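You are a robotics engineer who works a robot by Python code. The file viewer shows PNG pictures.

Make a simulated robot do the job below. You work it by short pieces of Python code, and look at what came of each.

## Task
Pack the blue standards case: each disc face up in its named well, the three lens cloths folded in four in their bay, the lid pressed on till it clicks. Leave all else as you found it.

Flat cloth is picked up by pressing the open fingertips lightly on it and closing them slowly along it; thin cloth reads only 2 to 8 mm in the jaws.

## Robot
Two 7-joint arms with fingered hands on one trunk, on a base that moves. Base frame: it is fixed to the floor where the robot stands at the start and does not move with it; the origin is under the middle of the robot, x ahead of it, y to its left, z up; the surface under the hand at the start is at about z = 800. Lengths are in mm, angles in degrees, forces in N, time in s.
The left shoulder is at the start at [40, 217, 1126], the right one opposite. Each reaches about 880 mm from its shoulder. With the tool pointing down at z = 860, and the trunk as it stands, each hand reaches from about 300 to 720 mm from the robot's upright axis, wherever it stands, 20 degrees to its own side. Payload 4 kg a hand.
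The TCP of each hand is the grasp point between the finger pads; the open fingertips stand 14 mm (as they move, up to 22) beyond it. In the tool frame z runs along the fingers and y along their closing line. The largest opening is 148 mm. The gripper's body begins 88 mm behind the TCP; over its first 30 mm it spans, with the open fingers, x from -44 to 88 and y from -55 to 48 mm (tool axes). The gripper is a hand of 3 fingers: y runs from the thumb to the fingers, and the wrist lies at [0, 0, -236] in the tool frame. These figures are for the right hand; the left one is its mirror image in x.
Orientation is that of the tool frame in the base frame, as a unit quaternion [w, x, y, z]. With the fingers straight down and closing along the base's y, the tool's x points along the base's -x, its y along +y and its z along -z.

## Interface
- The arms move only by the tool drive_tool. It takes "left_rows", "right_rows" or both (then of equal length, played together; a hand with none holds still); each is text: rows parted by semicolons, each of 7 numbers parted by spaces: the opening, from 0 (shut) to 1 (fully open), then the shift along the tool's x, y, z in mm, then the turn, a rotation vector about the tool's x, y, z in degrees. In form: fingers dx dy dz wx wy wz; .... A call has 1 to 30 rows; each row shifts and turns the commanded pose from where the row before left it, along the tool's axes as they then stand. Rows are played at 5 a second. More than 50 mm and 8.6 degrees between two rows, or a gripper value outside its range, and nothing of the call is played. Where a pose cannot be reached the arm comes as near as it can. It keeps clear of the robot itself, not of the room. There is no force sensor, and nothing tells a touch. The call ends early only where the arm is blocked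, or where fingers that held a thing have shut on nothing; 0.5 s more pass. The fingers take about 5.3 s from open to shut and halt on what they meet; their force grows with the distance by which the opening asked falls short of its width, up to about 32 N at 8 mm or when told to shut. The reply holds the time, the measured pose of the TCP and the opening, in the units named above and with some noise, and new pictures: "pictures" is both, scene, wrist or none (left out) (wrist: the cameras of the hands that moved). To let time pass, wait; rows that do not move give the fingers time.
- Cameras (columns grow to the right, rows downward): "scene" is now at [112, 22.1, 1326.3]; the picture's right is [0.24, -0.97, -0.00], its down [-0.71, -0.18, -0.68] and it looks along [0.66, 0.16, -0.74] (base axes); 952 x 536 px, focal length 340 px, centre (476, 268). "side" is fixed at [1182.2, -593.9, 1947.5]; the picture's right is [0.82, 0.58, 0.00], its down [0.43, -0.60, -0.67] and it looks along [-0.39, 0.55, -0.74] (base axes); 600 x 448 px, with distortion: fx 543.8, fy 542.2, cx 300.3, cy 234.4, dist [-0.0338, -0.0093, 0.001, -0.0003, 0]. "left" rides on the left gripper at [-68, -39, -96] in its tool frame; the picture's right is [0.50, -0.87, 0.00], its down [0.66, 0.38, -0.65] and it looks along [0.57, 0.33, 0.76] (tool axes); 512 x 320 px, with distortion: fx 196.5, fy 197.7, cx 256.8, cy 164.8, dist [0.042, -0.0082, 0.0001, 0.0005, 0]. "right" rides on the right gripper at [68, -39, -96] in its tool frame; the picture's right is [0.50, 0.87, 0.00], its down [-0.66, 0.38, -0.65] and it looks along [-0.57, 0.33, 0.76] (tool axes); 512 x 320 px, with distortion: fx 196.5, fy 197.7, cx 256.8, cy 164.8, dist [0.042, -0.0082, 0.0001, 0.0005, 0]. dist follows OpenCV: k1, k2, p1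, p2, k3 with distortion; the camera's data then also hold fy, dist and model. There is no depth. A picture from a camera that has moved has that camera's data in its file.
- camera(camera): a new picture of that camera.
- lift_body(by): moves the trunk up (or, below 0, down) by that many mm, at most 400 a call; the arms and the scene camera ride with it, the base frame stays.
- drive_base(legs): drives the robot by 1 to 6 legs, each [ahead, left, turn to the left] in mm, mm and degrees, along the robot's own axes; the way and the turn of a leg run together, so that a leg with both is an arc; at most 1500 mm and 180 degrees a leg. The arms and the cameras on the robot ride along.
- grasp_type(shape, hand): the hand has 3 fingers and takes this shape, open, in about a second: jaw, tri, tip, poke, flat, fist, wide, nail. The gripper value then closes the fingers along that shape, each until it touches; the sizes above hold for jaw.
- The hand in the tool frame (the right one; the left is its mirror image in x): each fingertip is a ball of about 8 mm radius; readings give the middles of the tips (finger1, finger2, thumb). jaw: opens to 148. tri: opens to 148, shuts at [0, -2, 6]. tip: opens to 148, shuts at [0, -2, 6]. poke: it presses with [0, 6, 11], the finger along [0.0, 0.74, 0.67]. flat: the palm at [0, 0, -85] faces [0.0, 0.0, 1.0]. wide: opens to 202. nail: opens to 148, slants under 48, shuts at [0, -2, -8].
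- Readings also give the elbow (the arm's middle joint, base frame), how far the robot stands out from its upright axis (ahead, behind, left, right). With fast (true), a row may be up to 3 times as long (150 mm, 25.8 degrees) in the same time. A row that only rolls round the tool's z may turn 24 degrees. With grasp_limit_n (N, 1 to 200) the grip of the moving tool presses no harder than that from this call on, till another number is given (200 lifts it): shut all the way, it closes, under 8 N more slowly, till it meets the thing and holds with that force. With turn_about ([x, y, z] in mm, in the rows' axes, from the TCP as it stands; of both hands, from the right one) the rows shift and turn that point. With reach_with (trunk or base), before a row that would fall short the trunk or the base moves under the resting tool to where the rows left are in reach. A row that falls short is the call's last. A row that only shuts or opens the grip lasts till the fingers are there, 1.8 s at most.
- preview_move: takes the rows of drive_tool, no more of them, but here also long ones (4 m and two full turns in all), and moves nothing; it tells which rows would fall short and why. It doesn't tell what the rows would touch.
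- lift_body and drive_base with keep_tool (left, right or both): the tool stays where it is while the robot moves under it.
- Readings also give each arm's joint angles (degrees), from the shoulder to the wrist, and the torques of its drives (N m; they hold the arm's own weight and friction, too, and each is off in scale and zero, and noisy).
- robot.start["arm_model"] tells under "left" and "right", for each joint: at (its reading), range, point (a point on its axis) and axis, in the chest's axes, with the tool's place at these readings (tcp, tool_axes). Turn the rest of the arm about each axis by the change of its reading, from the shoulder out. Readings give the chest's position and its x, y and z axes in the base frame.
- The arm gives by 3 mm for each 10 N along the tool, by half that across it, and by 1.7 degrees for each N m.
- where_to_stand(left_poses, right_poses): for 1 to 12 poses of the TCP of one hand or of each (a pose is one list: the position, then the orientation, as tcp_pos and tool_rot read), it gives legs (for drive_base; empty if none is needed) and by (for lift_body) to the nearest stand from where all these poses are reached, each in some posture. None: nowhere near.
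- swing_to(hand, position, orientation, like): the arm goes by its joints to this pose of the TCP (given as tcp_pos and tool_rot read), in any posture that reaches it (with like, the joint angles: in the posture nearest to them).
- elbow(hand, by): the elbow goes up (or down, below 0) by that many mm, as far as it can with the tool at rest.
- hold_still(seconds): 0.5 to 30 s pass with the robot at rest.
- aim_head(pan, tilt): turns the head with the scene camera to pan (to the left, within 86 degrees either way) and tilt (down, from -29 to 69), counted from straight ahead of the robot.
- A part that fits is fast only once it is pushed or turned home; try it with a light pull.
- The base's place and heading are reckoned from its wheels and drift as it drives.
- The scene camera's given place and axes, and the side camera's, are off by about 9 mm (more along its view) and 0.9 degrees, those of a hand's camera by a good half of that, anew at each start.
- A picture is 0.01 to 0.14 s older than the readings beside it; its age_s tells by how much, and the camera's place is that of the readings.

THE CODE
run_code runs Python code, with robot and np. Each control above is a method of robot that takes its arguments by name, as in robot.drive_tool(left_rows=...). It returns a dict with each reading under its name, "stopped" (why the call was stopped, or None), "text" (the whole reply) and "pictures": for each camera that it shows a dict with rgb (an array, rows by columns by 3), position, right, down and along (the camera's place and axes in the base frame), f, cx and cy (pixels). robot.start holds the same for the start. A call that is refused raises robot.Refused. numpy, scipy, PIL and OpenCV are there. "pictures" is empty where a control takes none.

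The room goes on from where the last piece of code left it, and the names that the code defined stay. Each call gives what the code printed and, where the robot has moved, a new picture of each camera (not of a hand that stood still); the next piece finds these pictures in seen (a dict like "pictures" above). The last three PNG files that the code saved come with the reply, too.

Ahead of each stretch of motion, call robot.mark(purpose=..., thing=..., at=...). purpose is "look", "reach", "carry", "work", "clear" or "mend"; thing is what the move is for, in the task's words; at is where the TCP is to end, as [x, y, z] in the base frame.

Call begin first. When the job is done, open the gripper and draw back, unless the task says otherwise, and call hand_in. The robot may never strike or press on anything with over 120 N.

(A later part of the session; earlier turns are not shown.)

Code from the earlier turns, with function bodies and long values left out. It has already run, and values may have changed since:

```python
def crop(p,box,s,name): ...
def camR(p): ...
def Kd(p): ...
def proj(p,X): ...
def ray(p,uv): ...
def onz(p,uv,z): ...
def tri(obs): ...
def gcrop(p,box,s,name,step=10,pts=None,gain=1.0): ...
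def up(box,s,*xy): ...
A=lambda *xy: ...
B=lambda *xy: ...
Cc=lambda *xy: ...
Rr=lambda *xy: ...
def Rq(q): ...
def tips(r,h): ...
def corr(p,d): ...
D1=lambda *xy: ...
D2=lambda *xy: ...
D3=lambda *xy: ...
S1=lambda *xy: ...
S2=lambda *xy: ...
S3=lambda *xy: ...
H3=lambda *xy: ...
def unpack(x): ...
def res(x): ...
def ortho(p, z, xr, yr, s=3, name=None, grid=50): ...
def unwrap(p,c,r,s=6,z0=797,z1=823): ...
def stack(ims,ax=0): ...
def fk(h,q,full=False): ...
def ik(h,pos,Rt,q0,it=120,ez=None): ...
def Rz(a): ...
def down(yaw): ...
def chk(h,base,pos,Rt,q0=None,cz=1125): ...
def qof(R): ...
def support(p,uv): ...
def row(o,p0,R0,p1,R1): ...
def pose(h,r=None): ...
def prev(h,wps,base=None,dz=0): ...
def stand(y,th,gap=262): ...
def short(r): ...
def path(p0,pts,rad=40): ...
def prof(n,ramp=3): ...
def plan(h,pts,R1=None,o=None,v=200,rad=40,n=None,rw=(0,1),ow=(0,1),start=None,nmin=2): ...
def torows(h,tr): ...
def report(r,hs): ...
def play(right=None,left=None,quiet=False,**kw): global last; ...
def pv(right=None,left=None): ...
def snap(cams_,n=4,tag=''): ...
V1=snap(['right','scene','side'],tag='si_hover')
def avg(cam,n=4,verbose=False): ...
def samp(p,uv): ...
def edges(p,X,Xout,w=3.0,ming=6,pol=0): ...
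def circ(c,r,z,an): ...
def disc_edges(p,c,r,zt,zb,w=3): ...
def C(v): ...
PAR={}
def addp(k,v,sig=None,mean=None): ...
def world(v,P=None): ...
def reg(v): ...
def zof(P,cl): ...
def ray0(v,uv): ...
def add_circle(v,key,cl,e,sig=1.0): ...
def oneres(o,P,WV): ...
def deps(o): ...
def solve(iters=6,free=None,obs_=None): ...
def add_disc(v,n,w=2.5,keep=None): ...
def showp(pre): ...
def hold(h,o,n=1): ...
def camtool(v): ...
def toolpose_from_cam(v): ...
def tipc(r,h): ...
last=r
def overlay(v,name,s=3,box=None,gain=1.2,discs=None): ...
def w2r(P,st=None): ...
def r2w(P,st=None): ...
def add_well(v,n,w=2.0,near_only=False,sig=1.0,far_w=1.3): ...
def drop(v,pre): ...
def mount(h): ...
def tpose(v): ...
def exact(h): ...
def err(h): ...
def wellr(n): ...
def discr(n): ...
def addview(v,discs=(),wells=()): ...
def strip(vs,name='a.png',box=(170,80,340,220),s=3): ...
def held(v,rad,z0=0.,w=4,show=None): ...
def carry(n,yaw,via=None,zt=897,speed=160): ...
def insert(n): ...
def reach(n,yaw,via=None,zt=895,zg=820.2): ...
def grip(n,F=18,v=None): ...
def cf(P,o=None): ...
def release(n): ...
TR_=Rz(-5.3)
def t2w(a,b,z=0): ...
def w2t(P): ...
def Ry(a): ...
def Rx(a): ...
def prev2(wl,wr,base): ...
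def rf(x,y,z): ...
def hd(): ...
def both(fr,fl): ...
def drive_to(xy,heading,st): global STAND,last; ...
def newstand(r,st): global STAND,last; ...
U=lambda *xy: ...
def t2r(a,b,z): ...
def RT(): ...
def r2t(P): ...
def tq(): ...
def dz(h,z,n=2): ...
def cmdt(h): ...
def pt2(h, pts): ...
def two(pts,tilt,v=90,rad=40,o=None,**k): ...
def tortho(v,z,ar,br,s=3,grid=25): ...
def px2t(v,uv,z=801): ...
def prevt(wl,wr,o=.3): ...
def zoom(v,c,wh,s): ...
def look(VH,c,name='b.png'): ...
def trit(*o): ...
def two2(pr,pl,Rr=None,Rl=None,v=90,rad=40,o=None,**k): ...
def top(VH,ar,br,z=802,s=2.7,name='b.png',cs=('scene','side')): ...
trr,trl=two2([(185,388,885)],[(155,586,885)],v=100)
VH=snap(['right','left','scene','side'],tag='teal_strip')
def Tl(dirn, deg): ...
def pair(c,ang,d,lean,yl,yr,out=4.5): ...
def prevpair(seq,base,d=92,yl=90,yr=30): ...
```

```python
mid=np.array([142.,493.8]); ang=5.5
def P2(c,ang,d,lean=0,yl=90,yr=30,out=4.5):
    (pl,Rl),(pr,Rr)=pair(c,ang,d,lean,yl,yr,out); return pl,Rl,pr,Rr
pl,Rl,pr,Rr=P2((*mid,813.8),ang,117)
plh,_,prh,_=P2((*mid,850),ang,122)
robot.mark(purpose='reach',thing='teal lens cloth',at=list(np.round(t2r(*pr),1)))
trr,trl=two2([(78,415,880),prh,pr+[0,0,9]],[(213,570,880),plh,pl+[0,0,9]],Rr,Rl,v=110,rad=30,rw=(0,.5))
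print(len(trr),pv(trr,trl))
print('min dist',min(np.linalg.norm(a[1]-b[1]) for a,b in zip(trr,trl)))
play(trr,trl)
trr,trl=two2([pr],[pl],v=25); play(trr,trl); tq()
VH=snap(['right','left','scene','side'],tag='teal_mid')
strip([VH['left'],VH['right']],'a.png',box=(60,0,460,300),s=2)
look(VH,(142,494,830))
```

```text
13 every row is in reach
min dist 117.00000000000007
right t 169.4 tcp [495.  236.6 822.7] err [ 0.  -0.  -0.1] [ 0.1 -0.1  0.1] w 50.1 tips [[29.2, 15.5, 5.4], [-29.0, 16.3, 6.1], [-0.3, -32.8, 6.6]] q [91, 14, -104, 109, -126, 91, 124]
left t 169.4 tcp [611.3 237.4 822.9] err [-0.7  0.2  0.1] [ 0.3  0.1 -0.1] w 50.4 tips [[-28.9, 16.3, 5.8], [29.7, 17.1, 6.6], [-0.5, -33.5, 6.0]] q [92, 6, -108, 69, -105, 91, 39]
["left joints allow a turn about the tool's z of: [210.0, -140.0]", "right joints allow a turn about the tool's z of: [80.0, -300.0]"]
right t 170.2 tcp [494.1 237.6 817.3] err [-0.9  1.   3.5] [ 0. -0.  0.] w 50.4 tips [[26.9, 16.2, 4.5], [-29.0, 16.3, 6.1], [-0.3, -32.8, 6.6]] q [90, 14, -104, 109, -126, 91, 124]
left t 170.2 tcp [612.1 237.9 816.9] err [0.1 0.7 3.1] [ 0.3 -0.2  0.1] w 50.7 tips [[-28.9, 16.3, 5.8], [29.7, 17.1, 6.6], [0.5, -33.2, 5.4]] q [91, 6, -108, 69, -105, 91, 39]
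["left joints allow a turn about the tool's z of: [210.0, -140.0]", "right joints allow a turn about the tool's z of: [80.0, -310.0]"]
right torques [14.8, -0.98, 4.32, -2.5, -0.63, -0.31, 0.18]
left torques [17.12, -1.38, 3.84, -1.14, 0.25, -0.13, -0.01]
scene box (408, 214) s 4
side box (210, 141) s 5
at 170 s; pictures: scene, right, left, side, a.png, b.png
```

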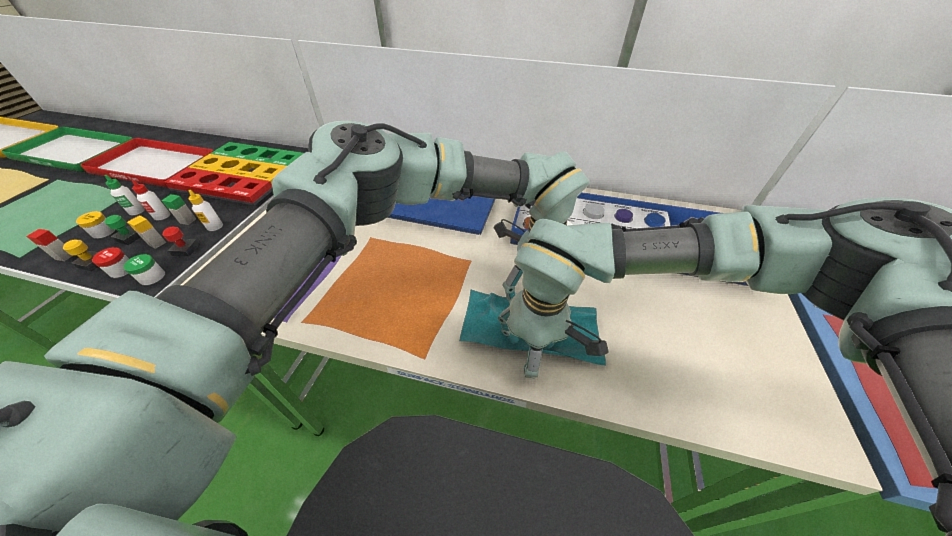

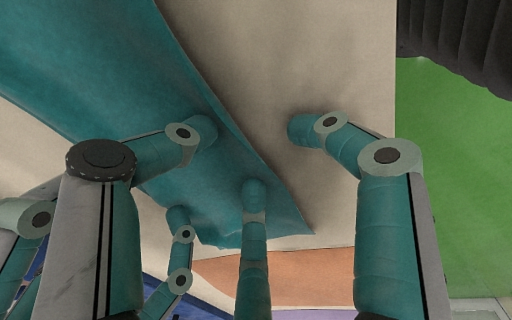

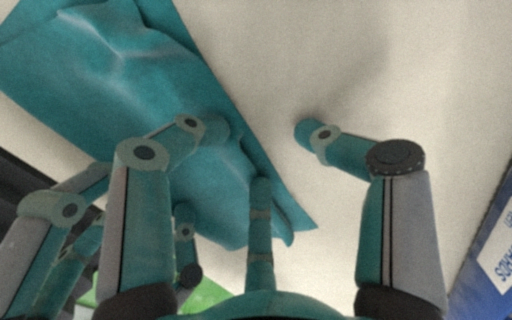

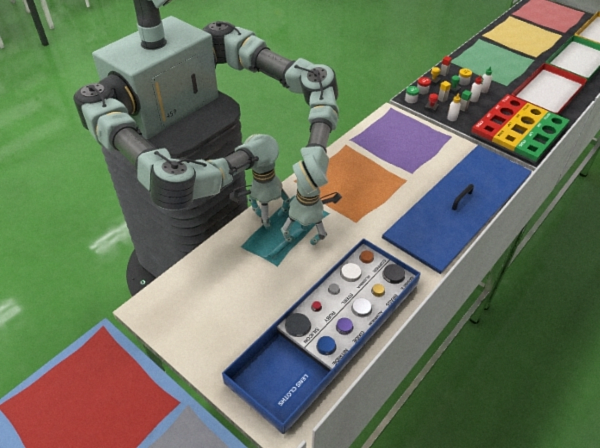

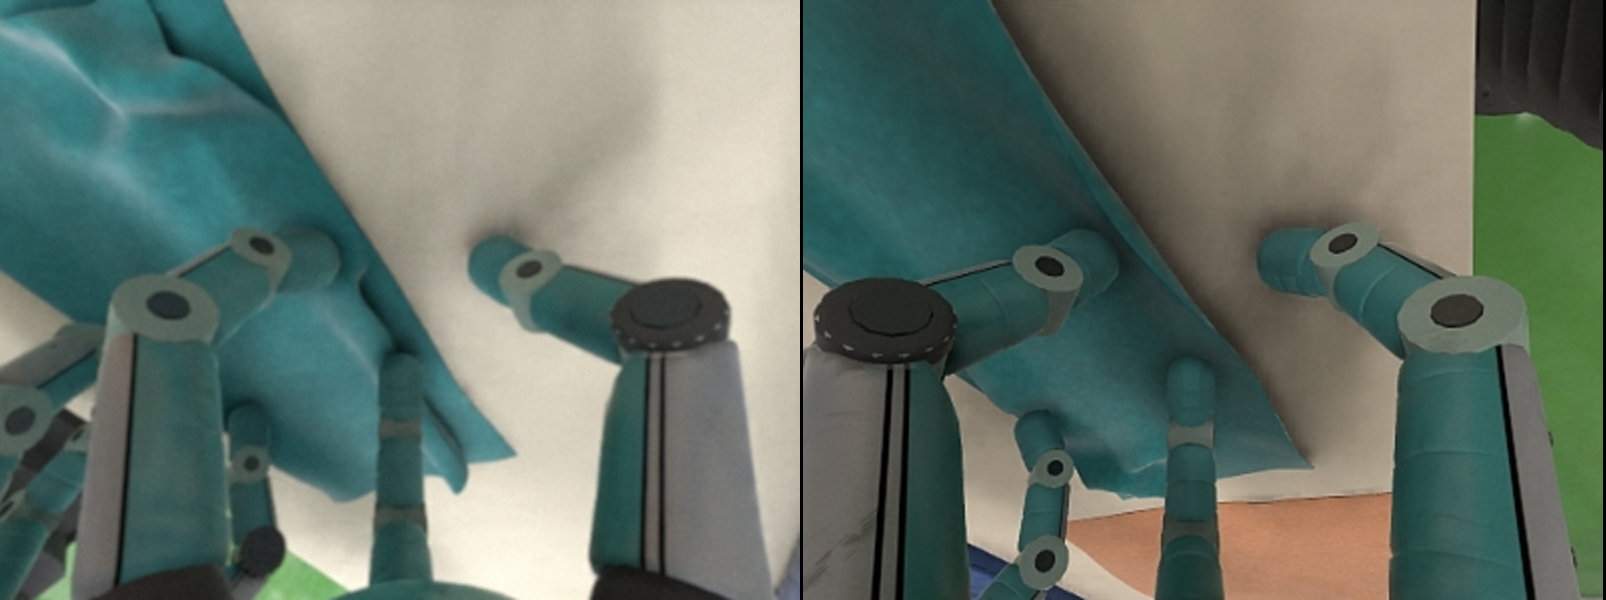

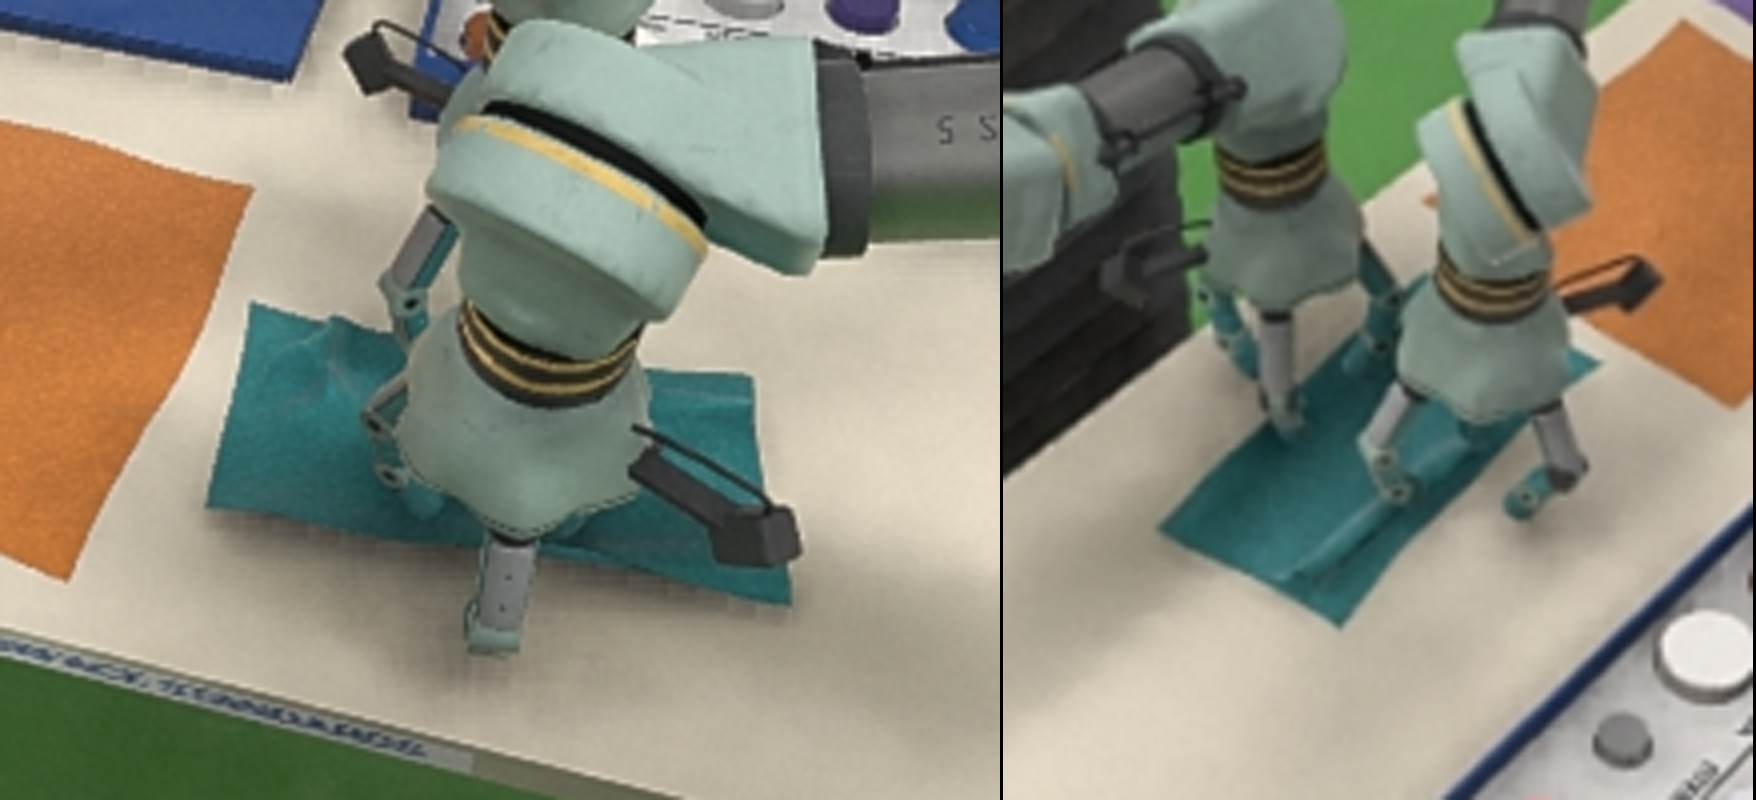

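```python
robot.mark(purpose='work',thing='teal lens cloth',at=list(np.round(t2r(96,489,950),1)))
def pairrows(states,o):
    tl=[];tr=[]
    for i,s in enumerate(states):
        pl,Rl,pr,Rr=P2(**s); oo=o[i] if hasattr(o,'__len__') else o
        tl.append((oo,t2r(*pl),RT()@Rl)); tr.append((oo,t2r(*pr),RT()@Rr))
    return tr,tl
st=[dict(c=(*mid,813.6),ang=ang,d=117,out=1.5)]*2
n=9
st+=[dict(c=(*mid,813.6),ang=ang,d=117-25*(i+1)/n,out=1.5+3*((i+1)/n)**2) for i in range(n)]
trr,trl=pairrows(st,[50/148]*2+[0]*n)
trr.append(trr[-1]); trl.append(trl[-1])
print(pv(trr,trl)); play(trr,trl,grasp_limit_n=20); tq()
VH=snap(['right','left','scene','side'],tag='teal_mid2')
strip([VH['left'],VH['right']],'a.png',box=(60,0,460,300),s=2)
look(VH,(142,494,830))
```

```text
every row is in reach
right t 173.1 tcp [505.8 237.7 817.4] err [-1.7  1.   3.8] [-0.   0.1  0.1] w 0.0 tips [[7.9, 3.7, 7.1], [-9.0, 4.1, 7.1], [-0.2, -10.2, 7.3]] q [90, 14, -104, 106, -125, 91, 121]
left t 173.1 tcp [599.6 237.5 816.9] err [0.1 0.4 3.3] [-0.1 -0.4  0.1] w 0.0 tips [[-8.9, 6.3, 7.4], [9.1, 6.3, 6.7], [-0.2, -4.9, 6.8]] q [92, 8, -107, 73, -106, 90, 42]
["left joints allow a turn about the tool's z of: [210.0, -150.0]", "right joints allow a turn about the tool's z of: [80.0, -300.0]"]
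right torques [15.0, 0.26, 3.4, -2.79, -0.9, -0.2, 0.14]
left torques [15.49, 0.26, 2.51, -0.68, 0.17, 0.43, -0.05]
scene box (408, 214) s 4
side box (210, 141) s 5
at 173 s; pictures: scene, right, left, side, a.png, b.png
```

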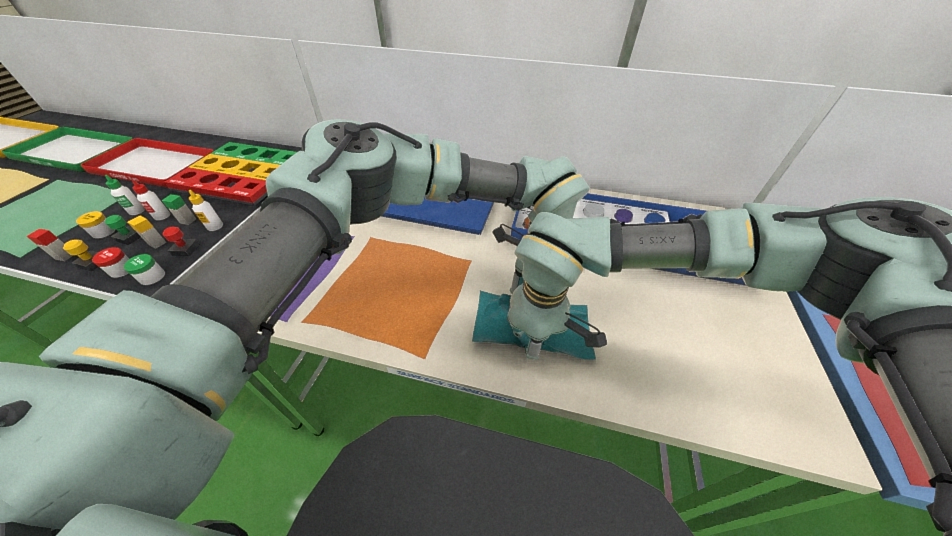

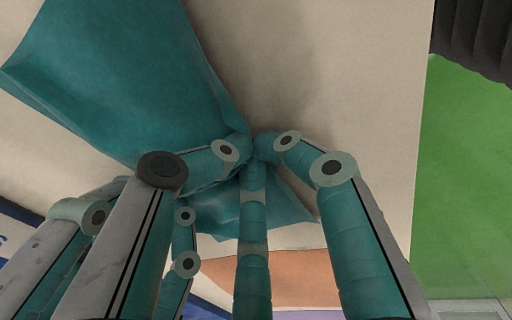

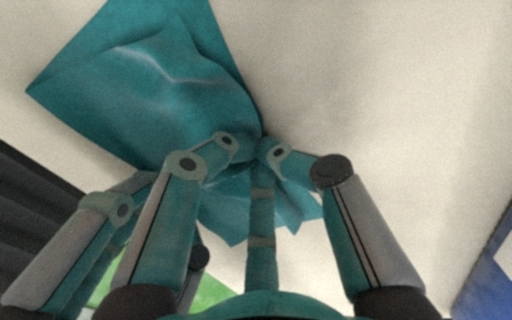

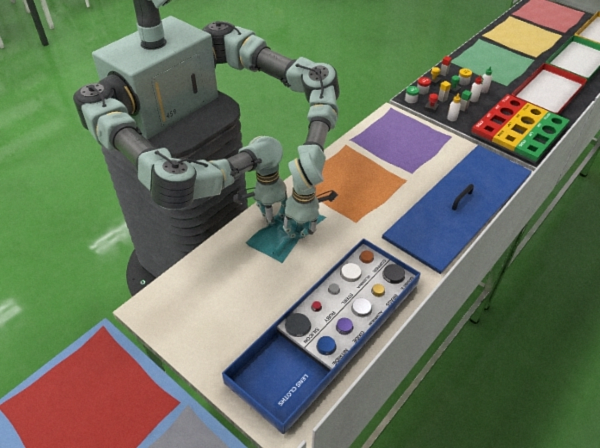

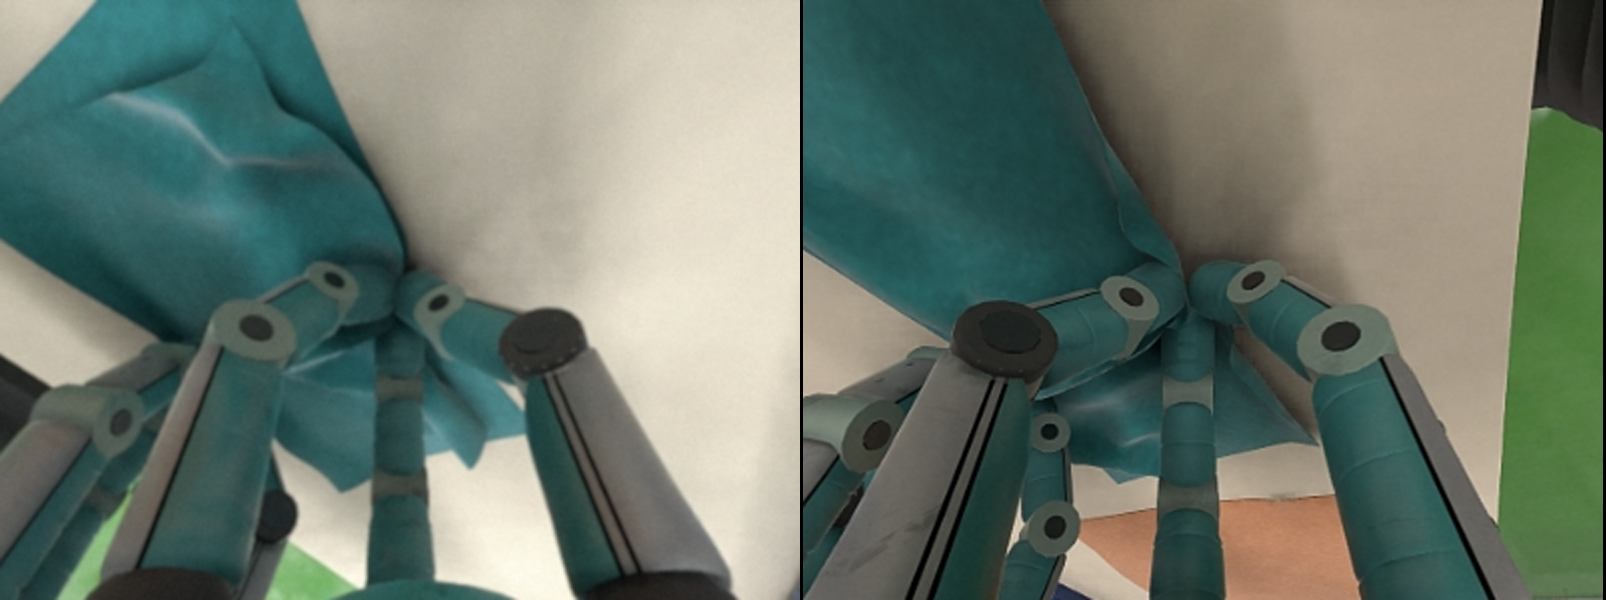

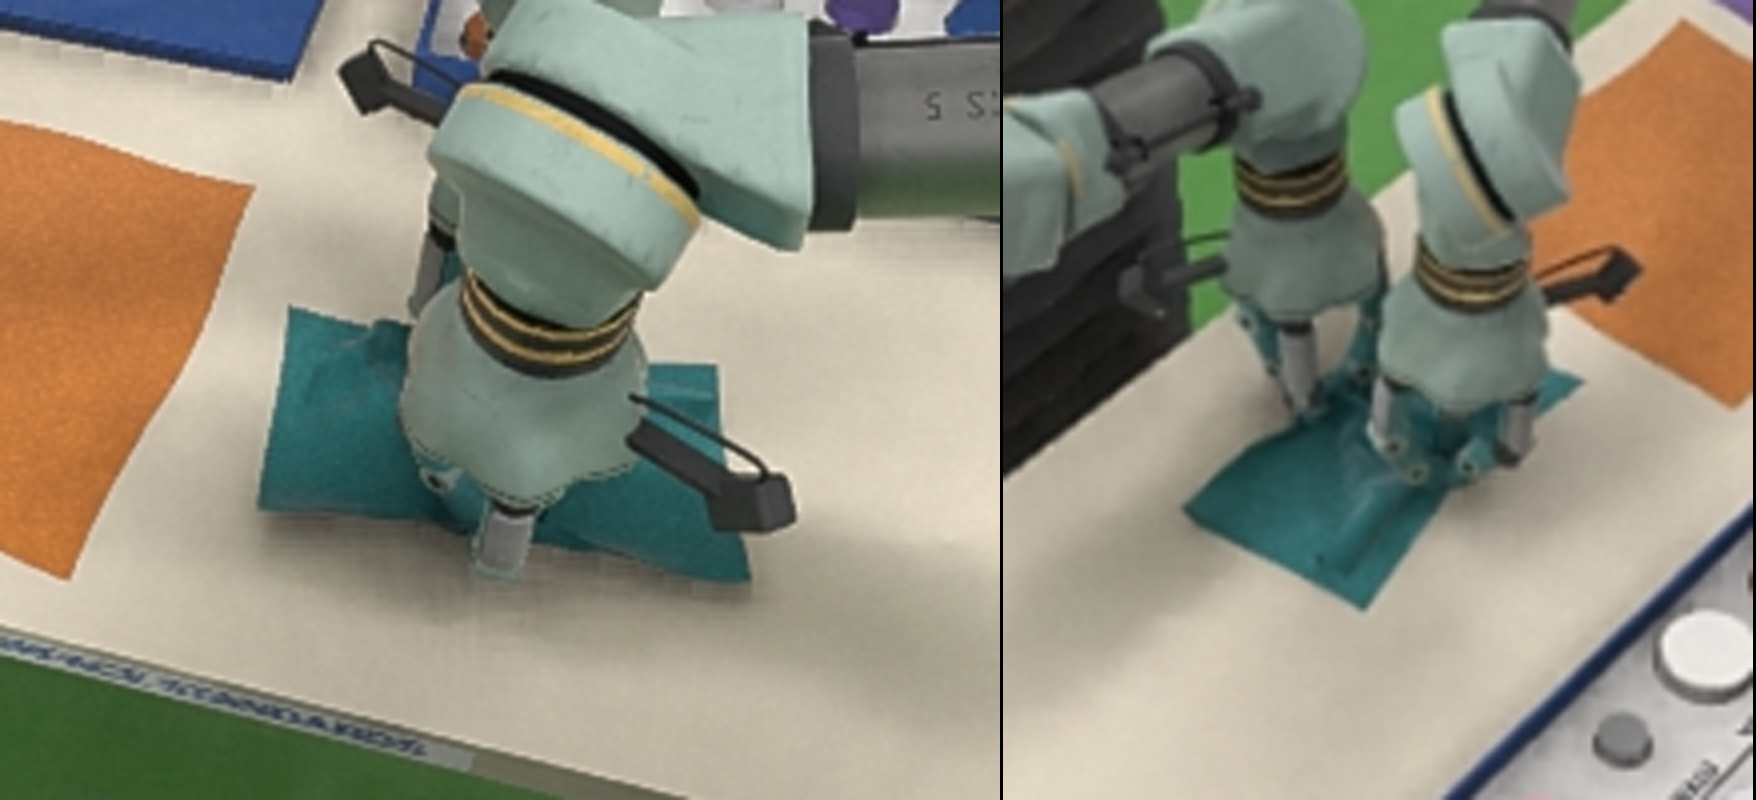

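```python
def pairmove(states,n,o=0,ramp=3):
    keys=['ang','d','lean','out']; df=dict(lean=0,out=4.5)
    V=np.array([np.r_[s['c'],[s.get(k,df.get(k)) for k in keys]] for s in states],float)
    wgt=np.array([1,1,1,1.5,1,3,3.])
    Pth,L=path(V[0]*wgt,list(V[1:]*wgt),rad=45); out=[]
    for t in prof(n,ramp):
        x=np.array([np.interp(t*L[-1],L,Pth[:,k]) for k in range(7)])/wgt
        out.append(dict(c=x[:3],**dict(zip(keys,x[3:]))))
    global PST; PST=out[-1]
    return pairrows(out,o)
trr,trl=pairmove([st[-1],dict(c=(*mid,885),ang=ang,d=92)],8)
print(pv(trr,trl)); play(trr,trl)
VH=snap(['right','left','scene','side'],tag='teal_mid3')
strip([VH['left'],VH['right']],'a.png',box=(60,0,460,300),s=2)
look(VH,(142,494,850))
```

```text
every row is in reach
right t 178.2 tcp [507.1 236.9 884.5] err [-0.4  0.2 -0.5] [-0.1  0.1  0.1] w 0.3 tips [[8.6, 3.7, 6.1], [-7.5, 3.7, 5.9], [0.0, -7.7, 5.8]] q [97, 14, -100, 108, -119, 96, 118]
left t 178.2 tcp [599.2 237.7 884.3] err [-0.3  0.6 -0.7] [ 0.  -0.1  0.1] w 0.0 tips [[-8.1, 6.0, 5.6], [7.7, 2.8, 4.7], [-0.2, -4.1, 6.0]] q [98, 8, -106, 75, -103, 95, 40]
["left joints allow a turn about the tool's z of: [210.0, -160.0]", "right joints allow a turn about the tool's z of: [80.0, -290.0]"]
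scene box (409, 208) s 4
side box (210, 137) s 5
at 179 s; pictures: scene, right, left, side, a.png, b.png
```

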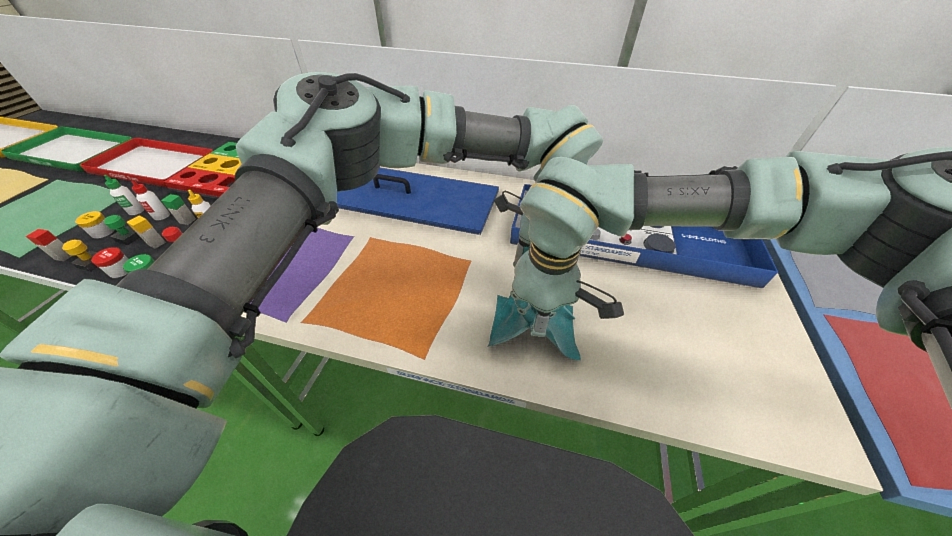

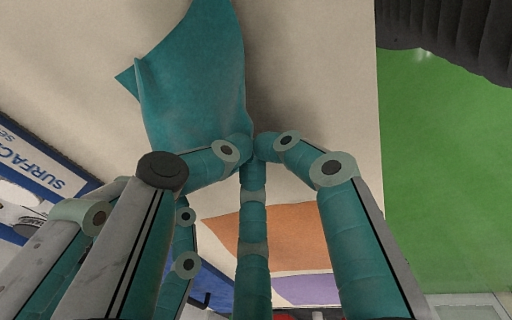

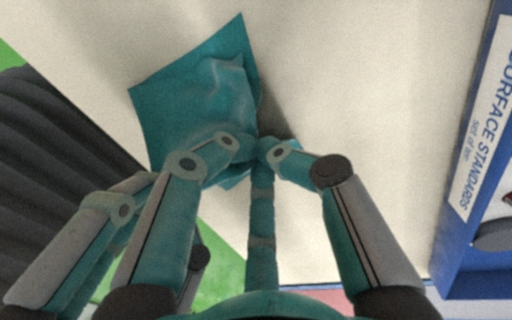

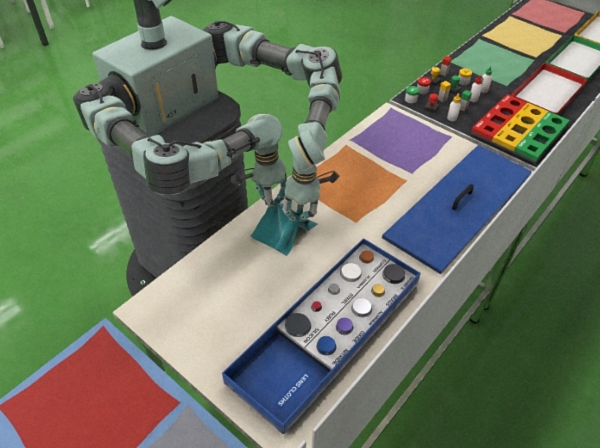

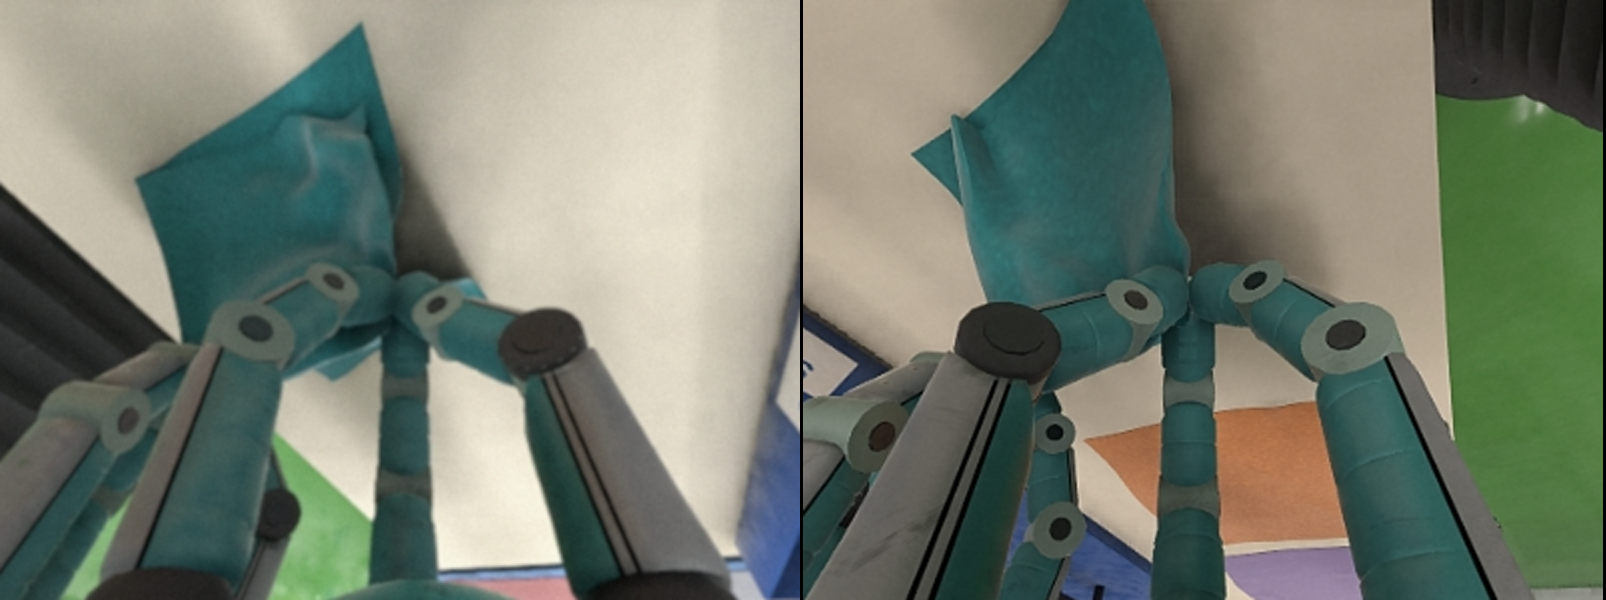

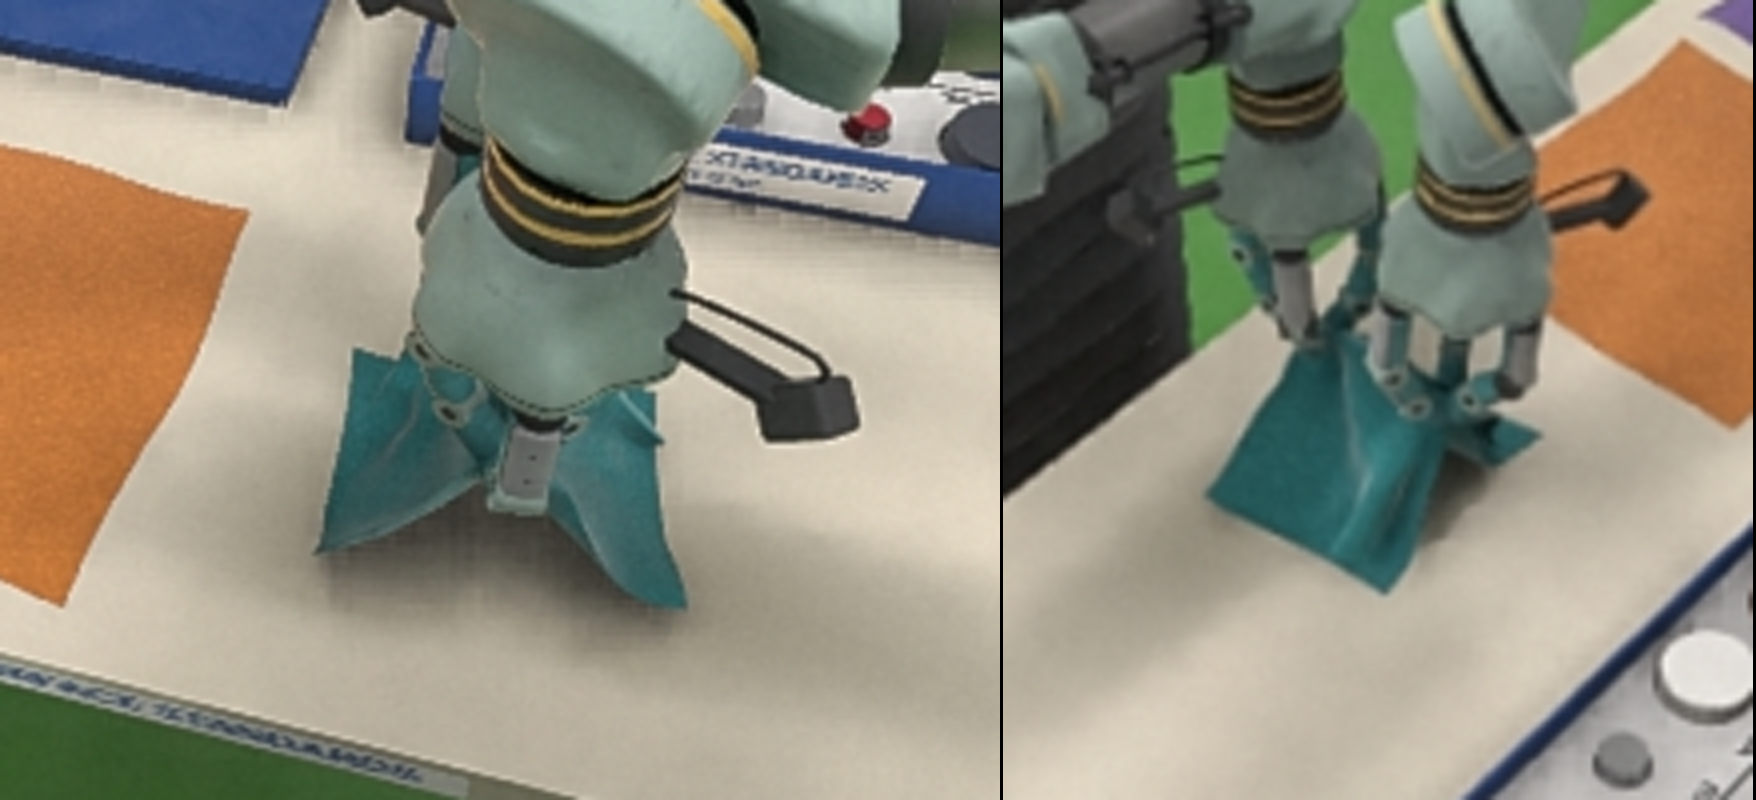

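```python
robot.mark(purpose='carry',thing='teal lens cloth',at=list(np.round(t2r(408,91,845),1)))
trr,trl=pairmove([PST,dict(c=(*mid,945),ang=ang+3,d=92),dict(c=(200,494,985),ang=90,d=92)],20)
print(pv(trr,trl)); play(trr,trl)
VH=snap(['right','left','scene','side'],tag='teal_q1')
strip([VH['left'],VH['right']],'a.png',box=(60,0,460,300),s=2)
look(VH,(200,494,930))
```

```text
every row is in reach
right t 183.1 tcp [607.1 186.6 985.2] err [0.  0.6 0.2] [ 0.  -0.2  0.1] w 0.3 tips [[8.6, 3.7, 6.1], [-6.6, 3.3, 6.1], [0.0, -7.7, 5.8]] q [109, 17, -104, 81, -98, 97, 1]
left t 183.1 tcp [615.1 277.9 984.8] err [-0.3  0.3 -0.2] [-0.2  0.3  0. ] w 0.0 tips [[-5.8, 9.2, 6.1], [8.4, 1.4, 5.1], [-0.2, -4.1, 6.0]] q [106, 17, -98, 81, -104, 102, 120]
["left joints allow a turn about the tool's z of: [290.0, -80.0]", "right joints allow a turn about the tool's z of: [170.0, -170.0]"]
scene box (420, 153) s 4
side box (227, 126) s 5
at 183 s; pictures: scene, right, left, side, a.png, b.png
```

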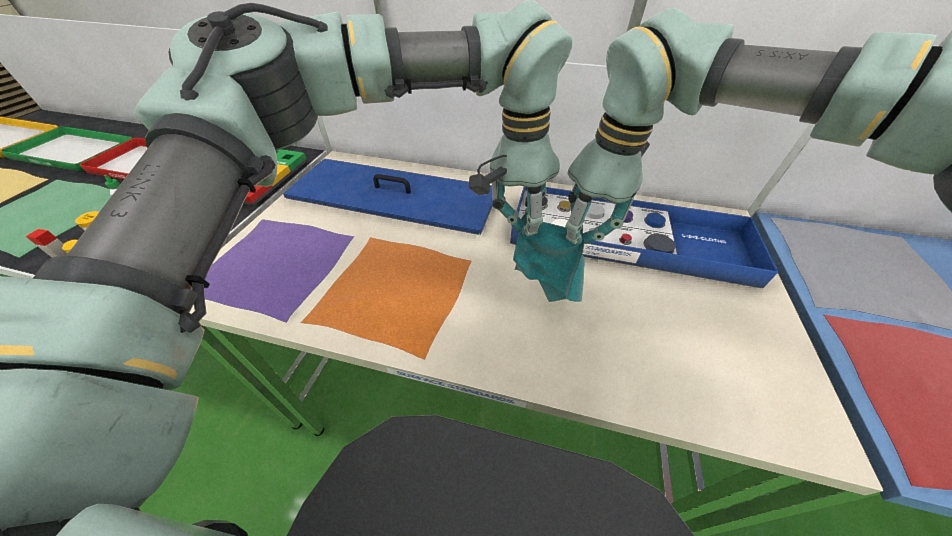

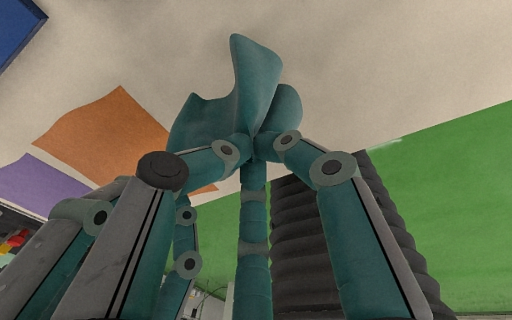

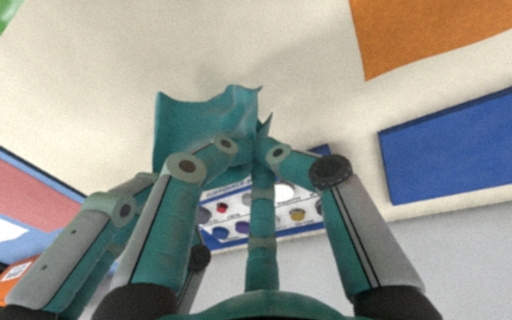

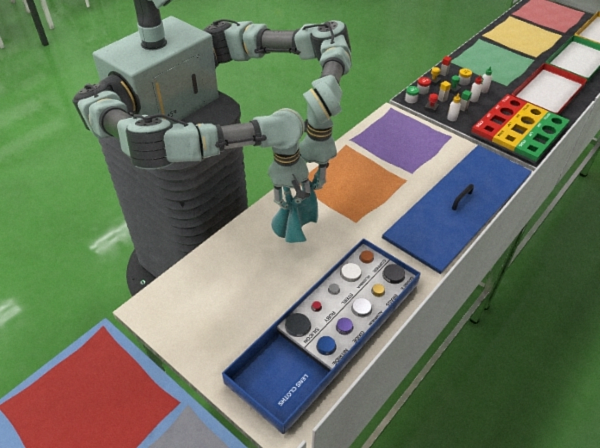

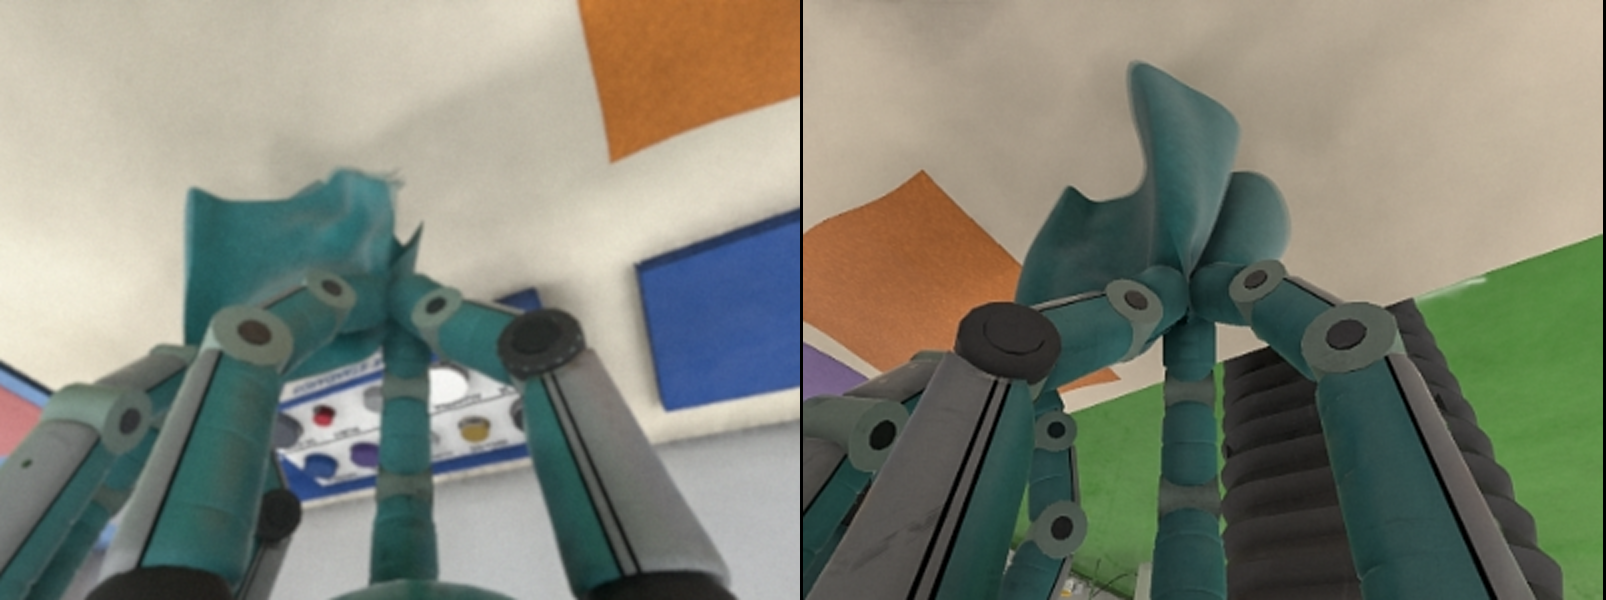

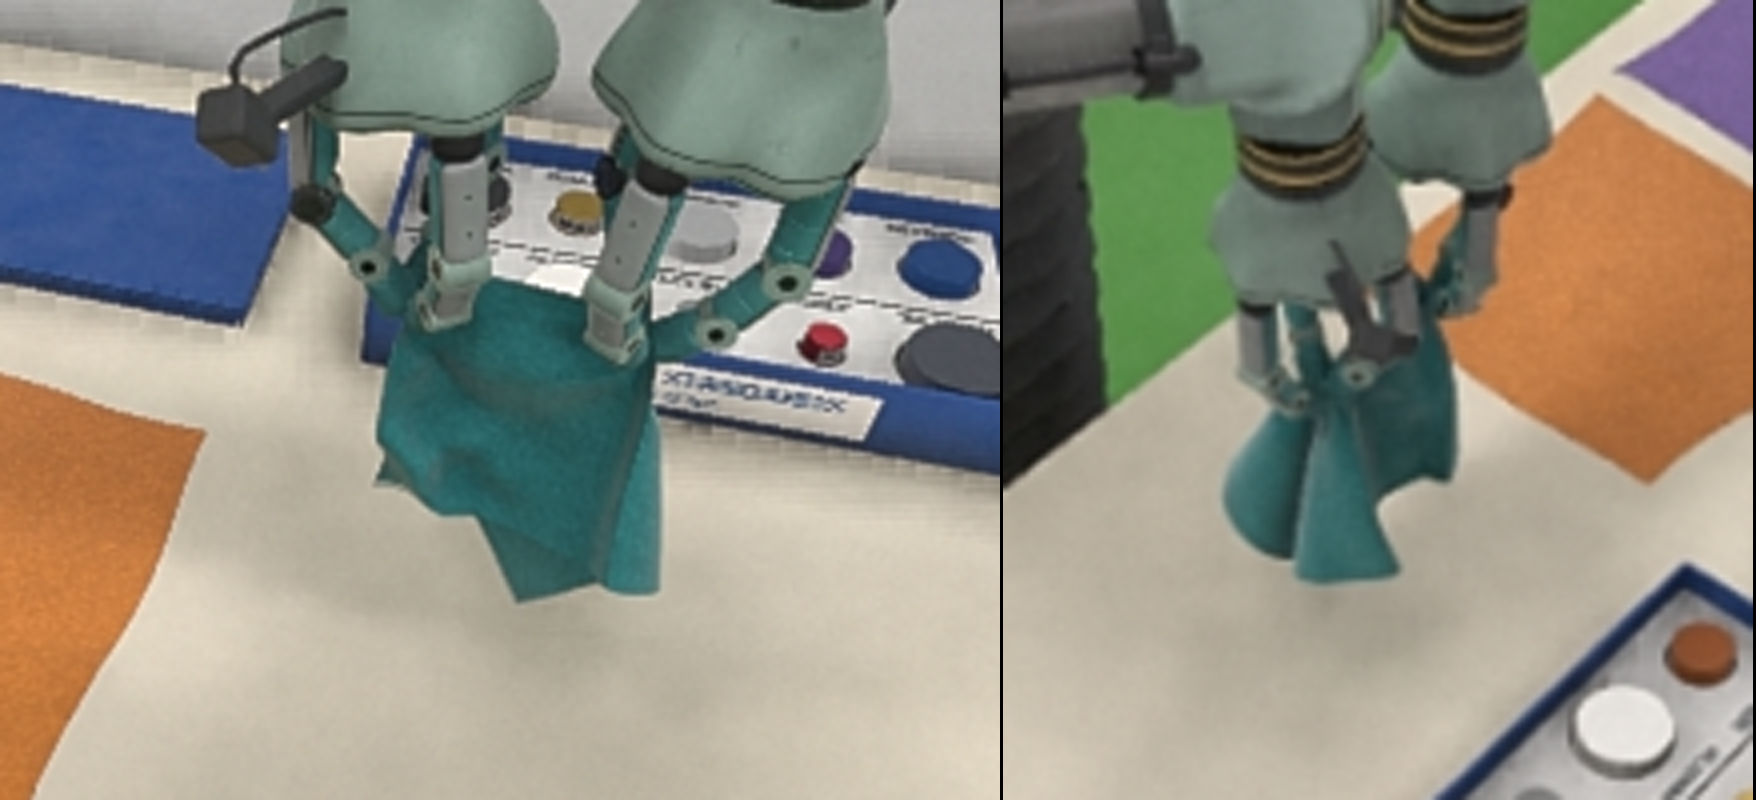

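```python
r=drive_to(t2w(-254,200),-11.3,'st3')
VV=snap(['scene','side','right','left'],tag='st3')
for v in VV.values(): reg(v)
overlay(VV['scene'],'a.png',2,(200,100,900,500),discs=['si'])
print(cmdt('left'),cmdt('right'),last['left_grip_width'],last['right_grip_width'],last['left_fingertips'],last['right_fingertips'])
```

```text
leg [ 106.6 -287.3] -6.410684309710589 wanted [132.4 -19.7] got [135.5, -24.9, -11.3] None
[297.7 180.  984.6] [287.7  89.  984.3] 0.0 0.3 [[-5.8, 9.2, 6.1], [8.4, 1.4, 5.1], [-0.2, -4.1, 6.0]] [[8.6, 3.7, 6.1], [-6.6, 3.3, 6.1], [0.0, -7.7, 5.8]]
at 189 s; pictures: scene, right, left, side, a.png
```

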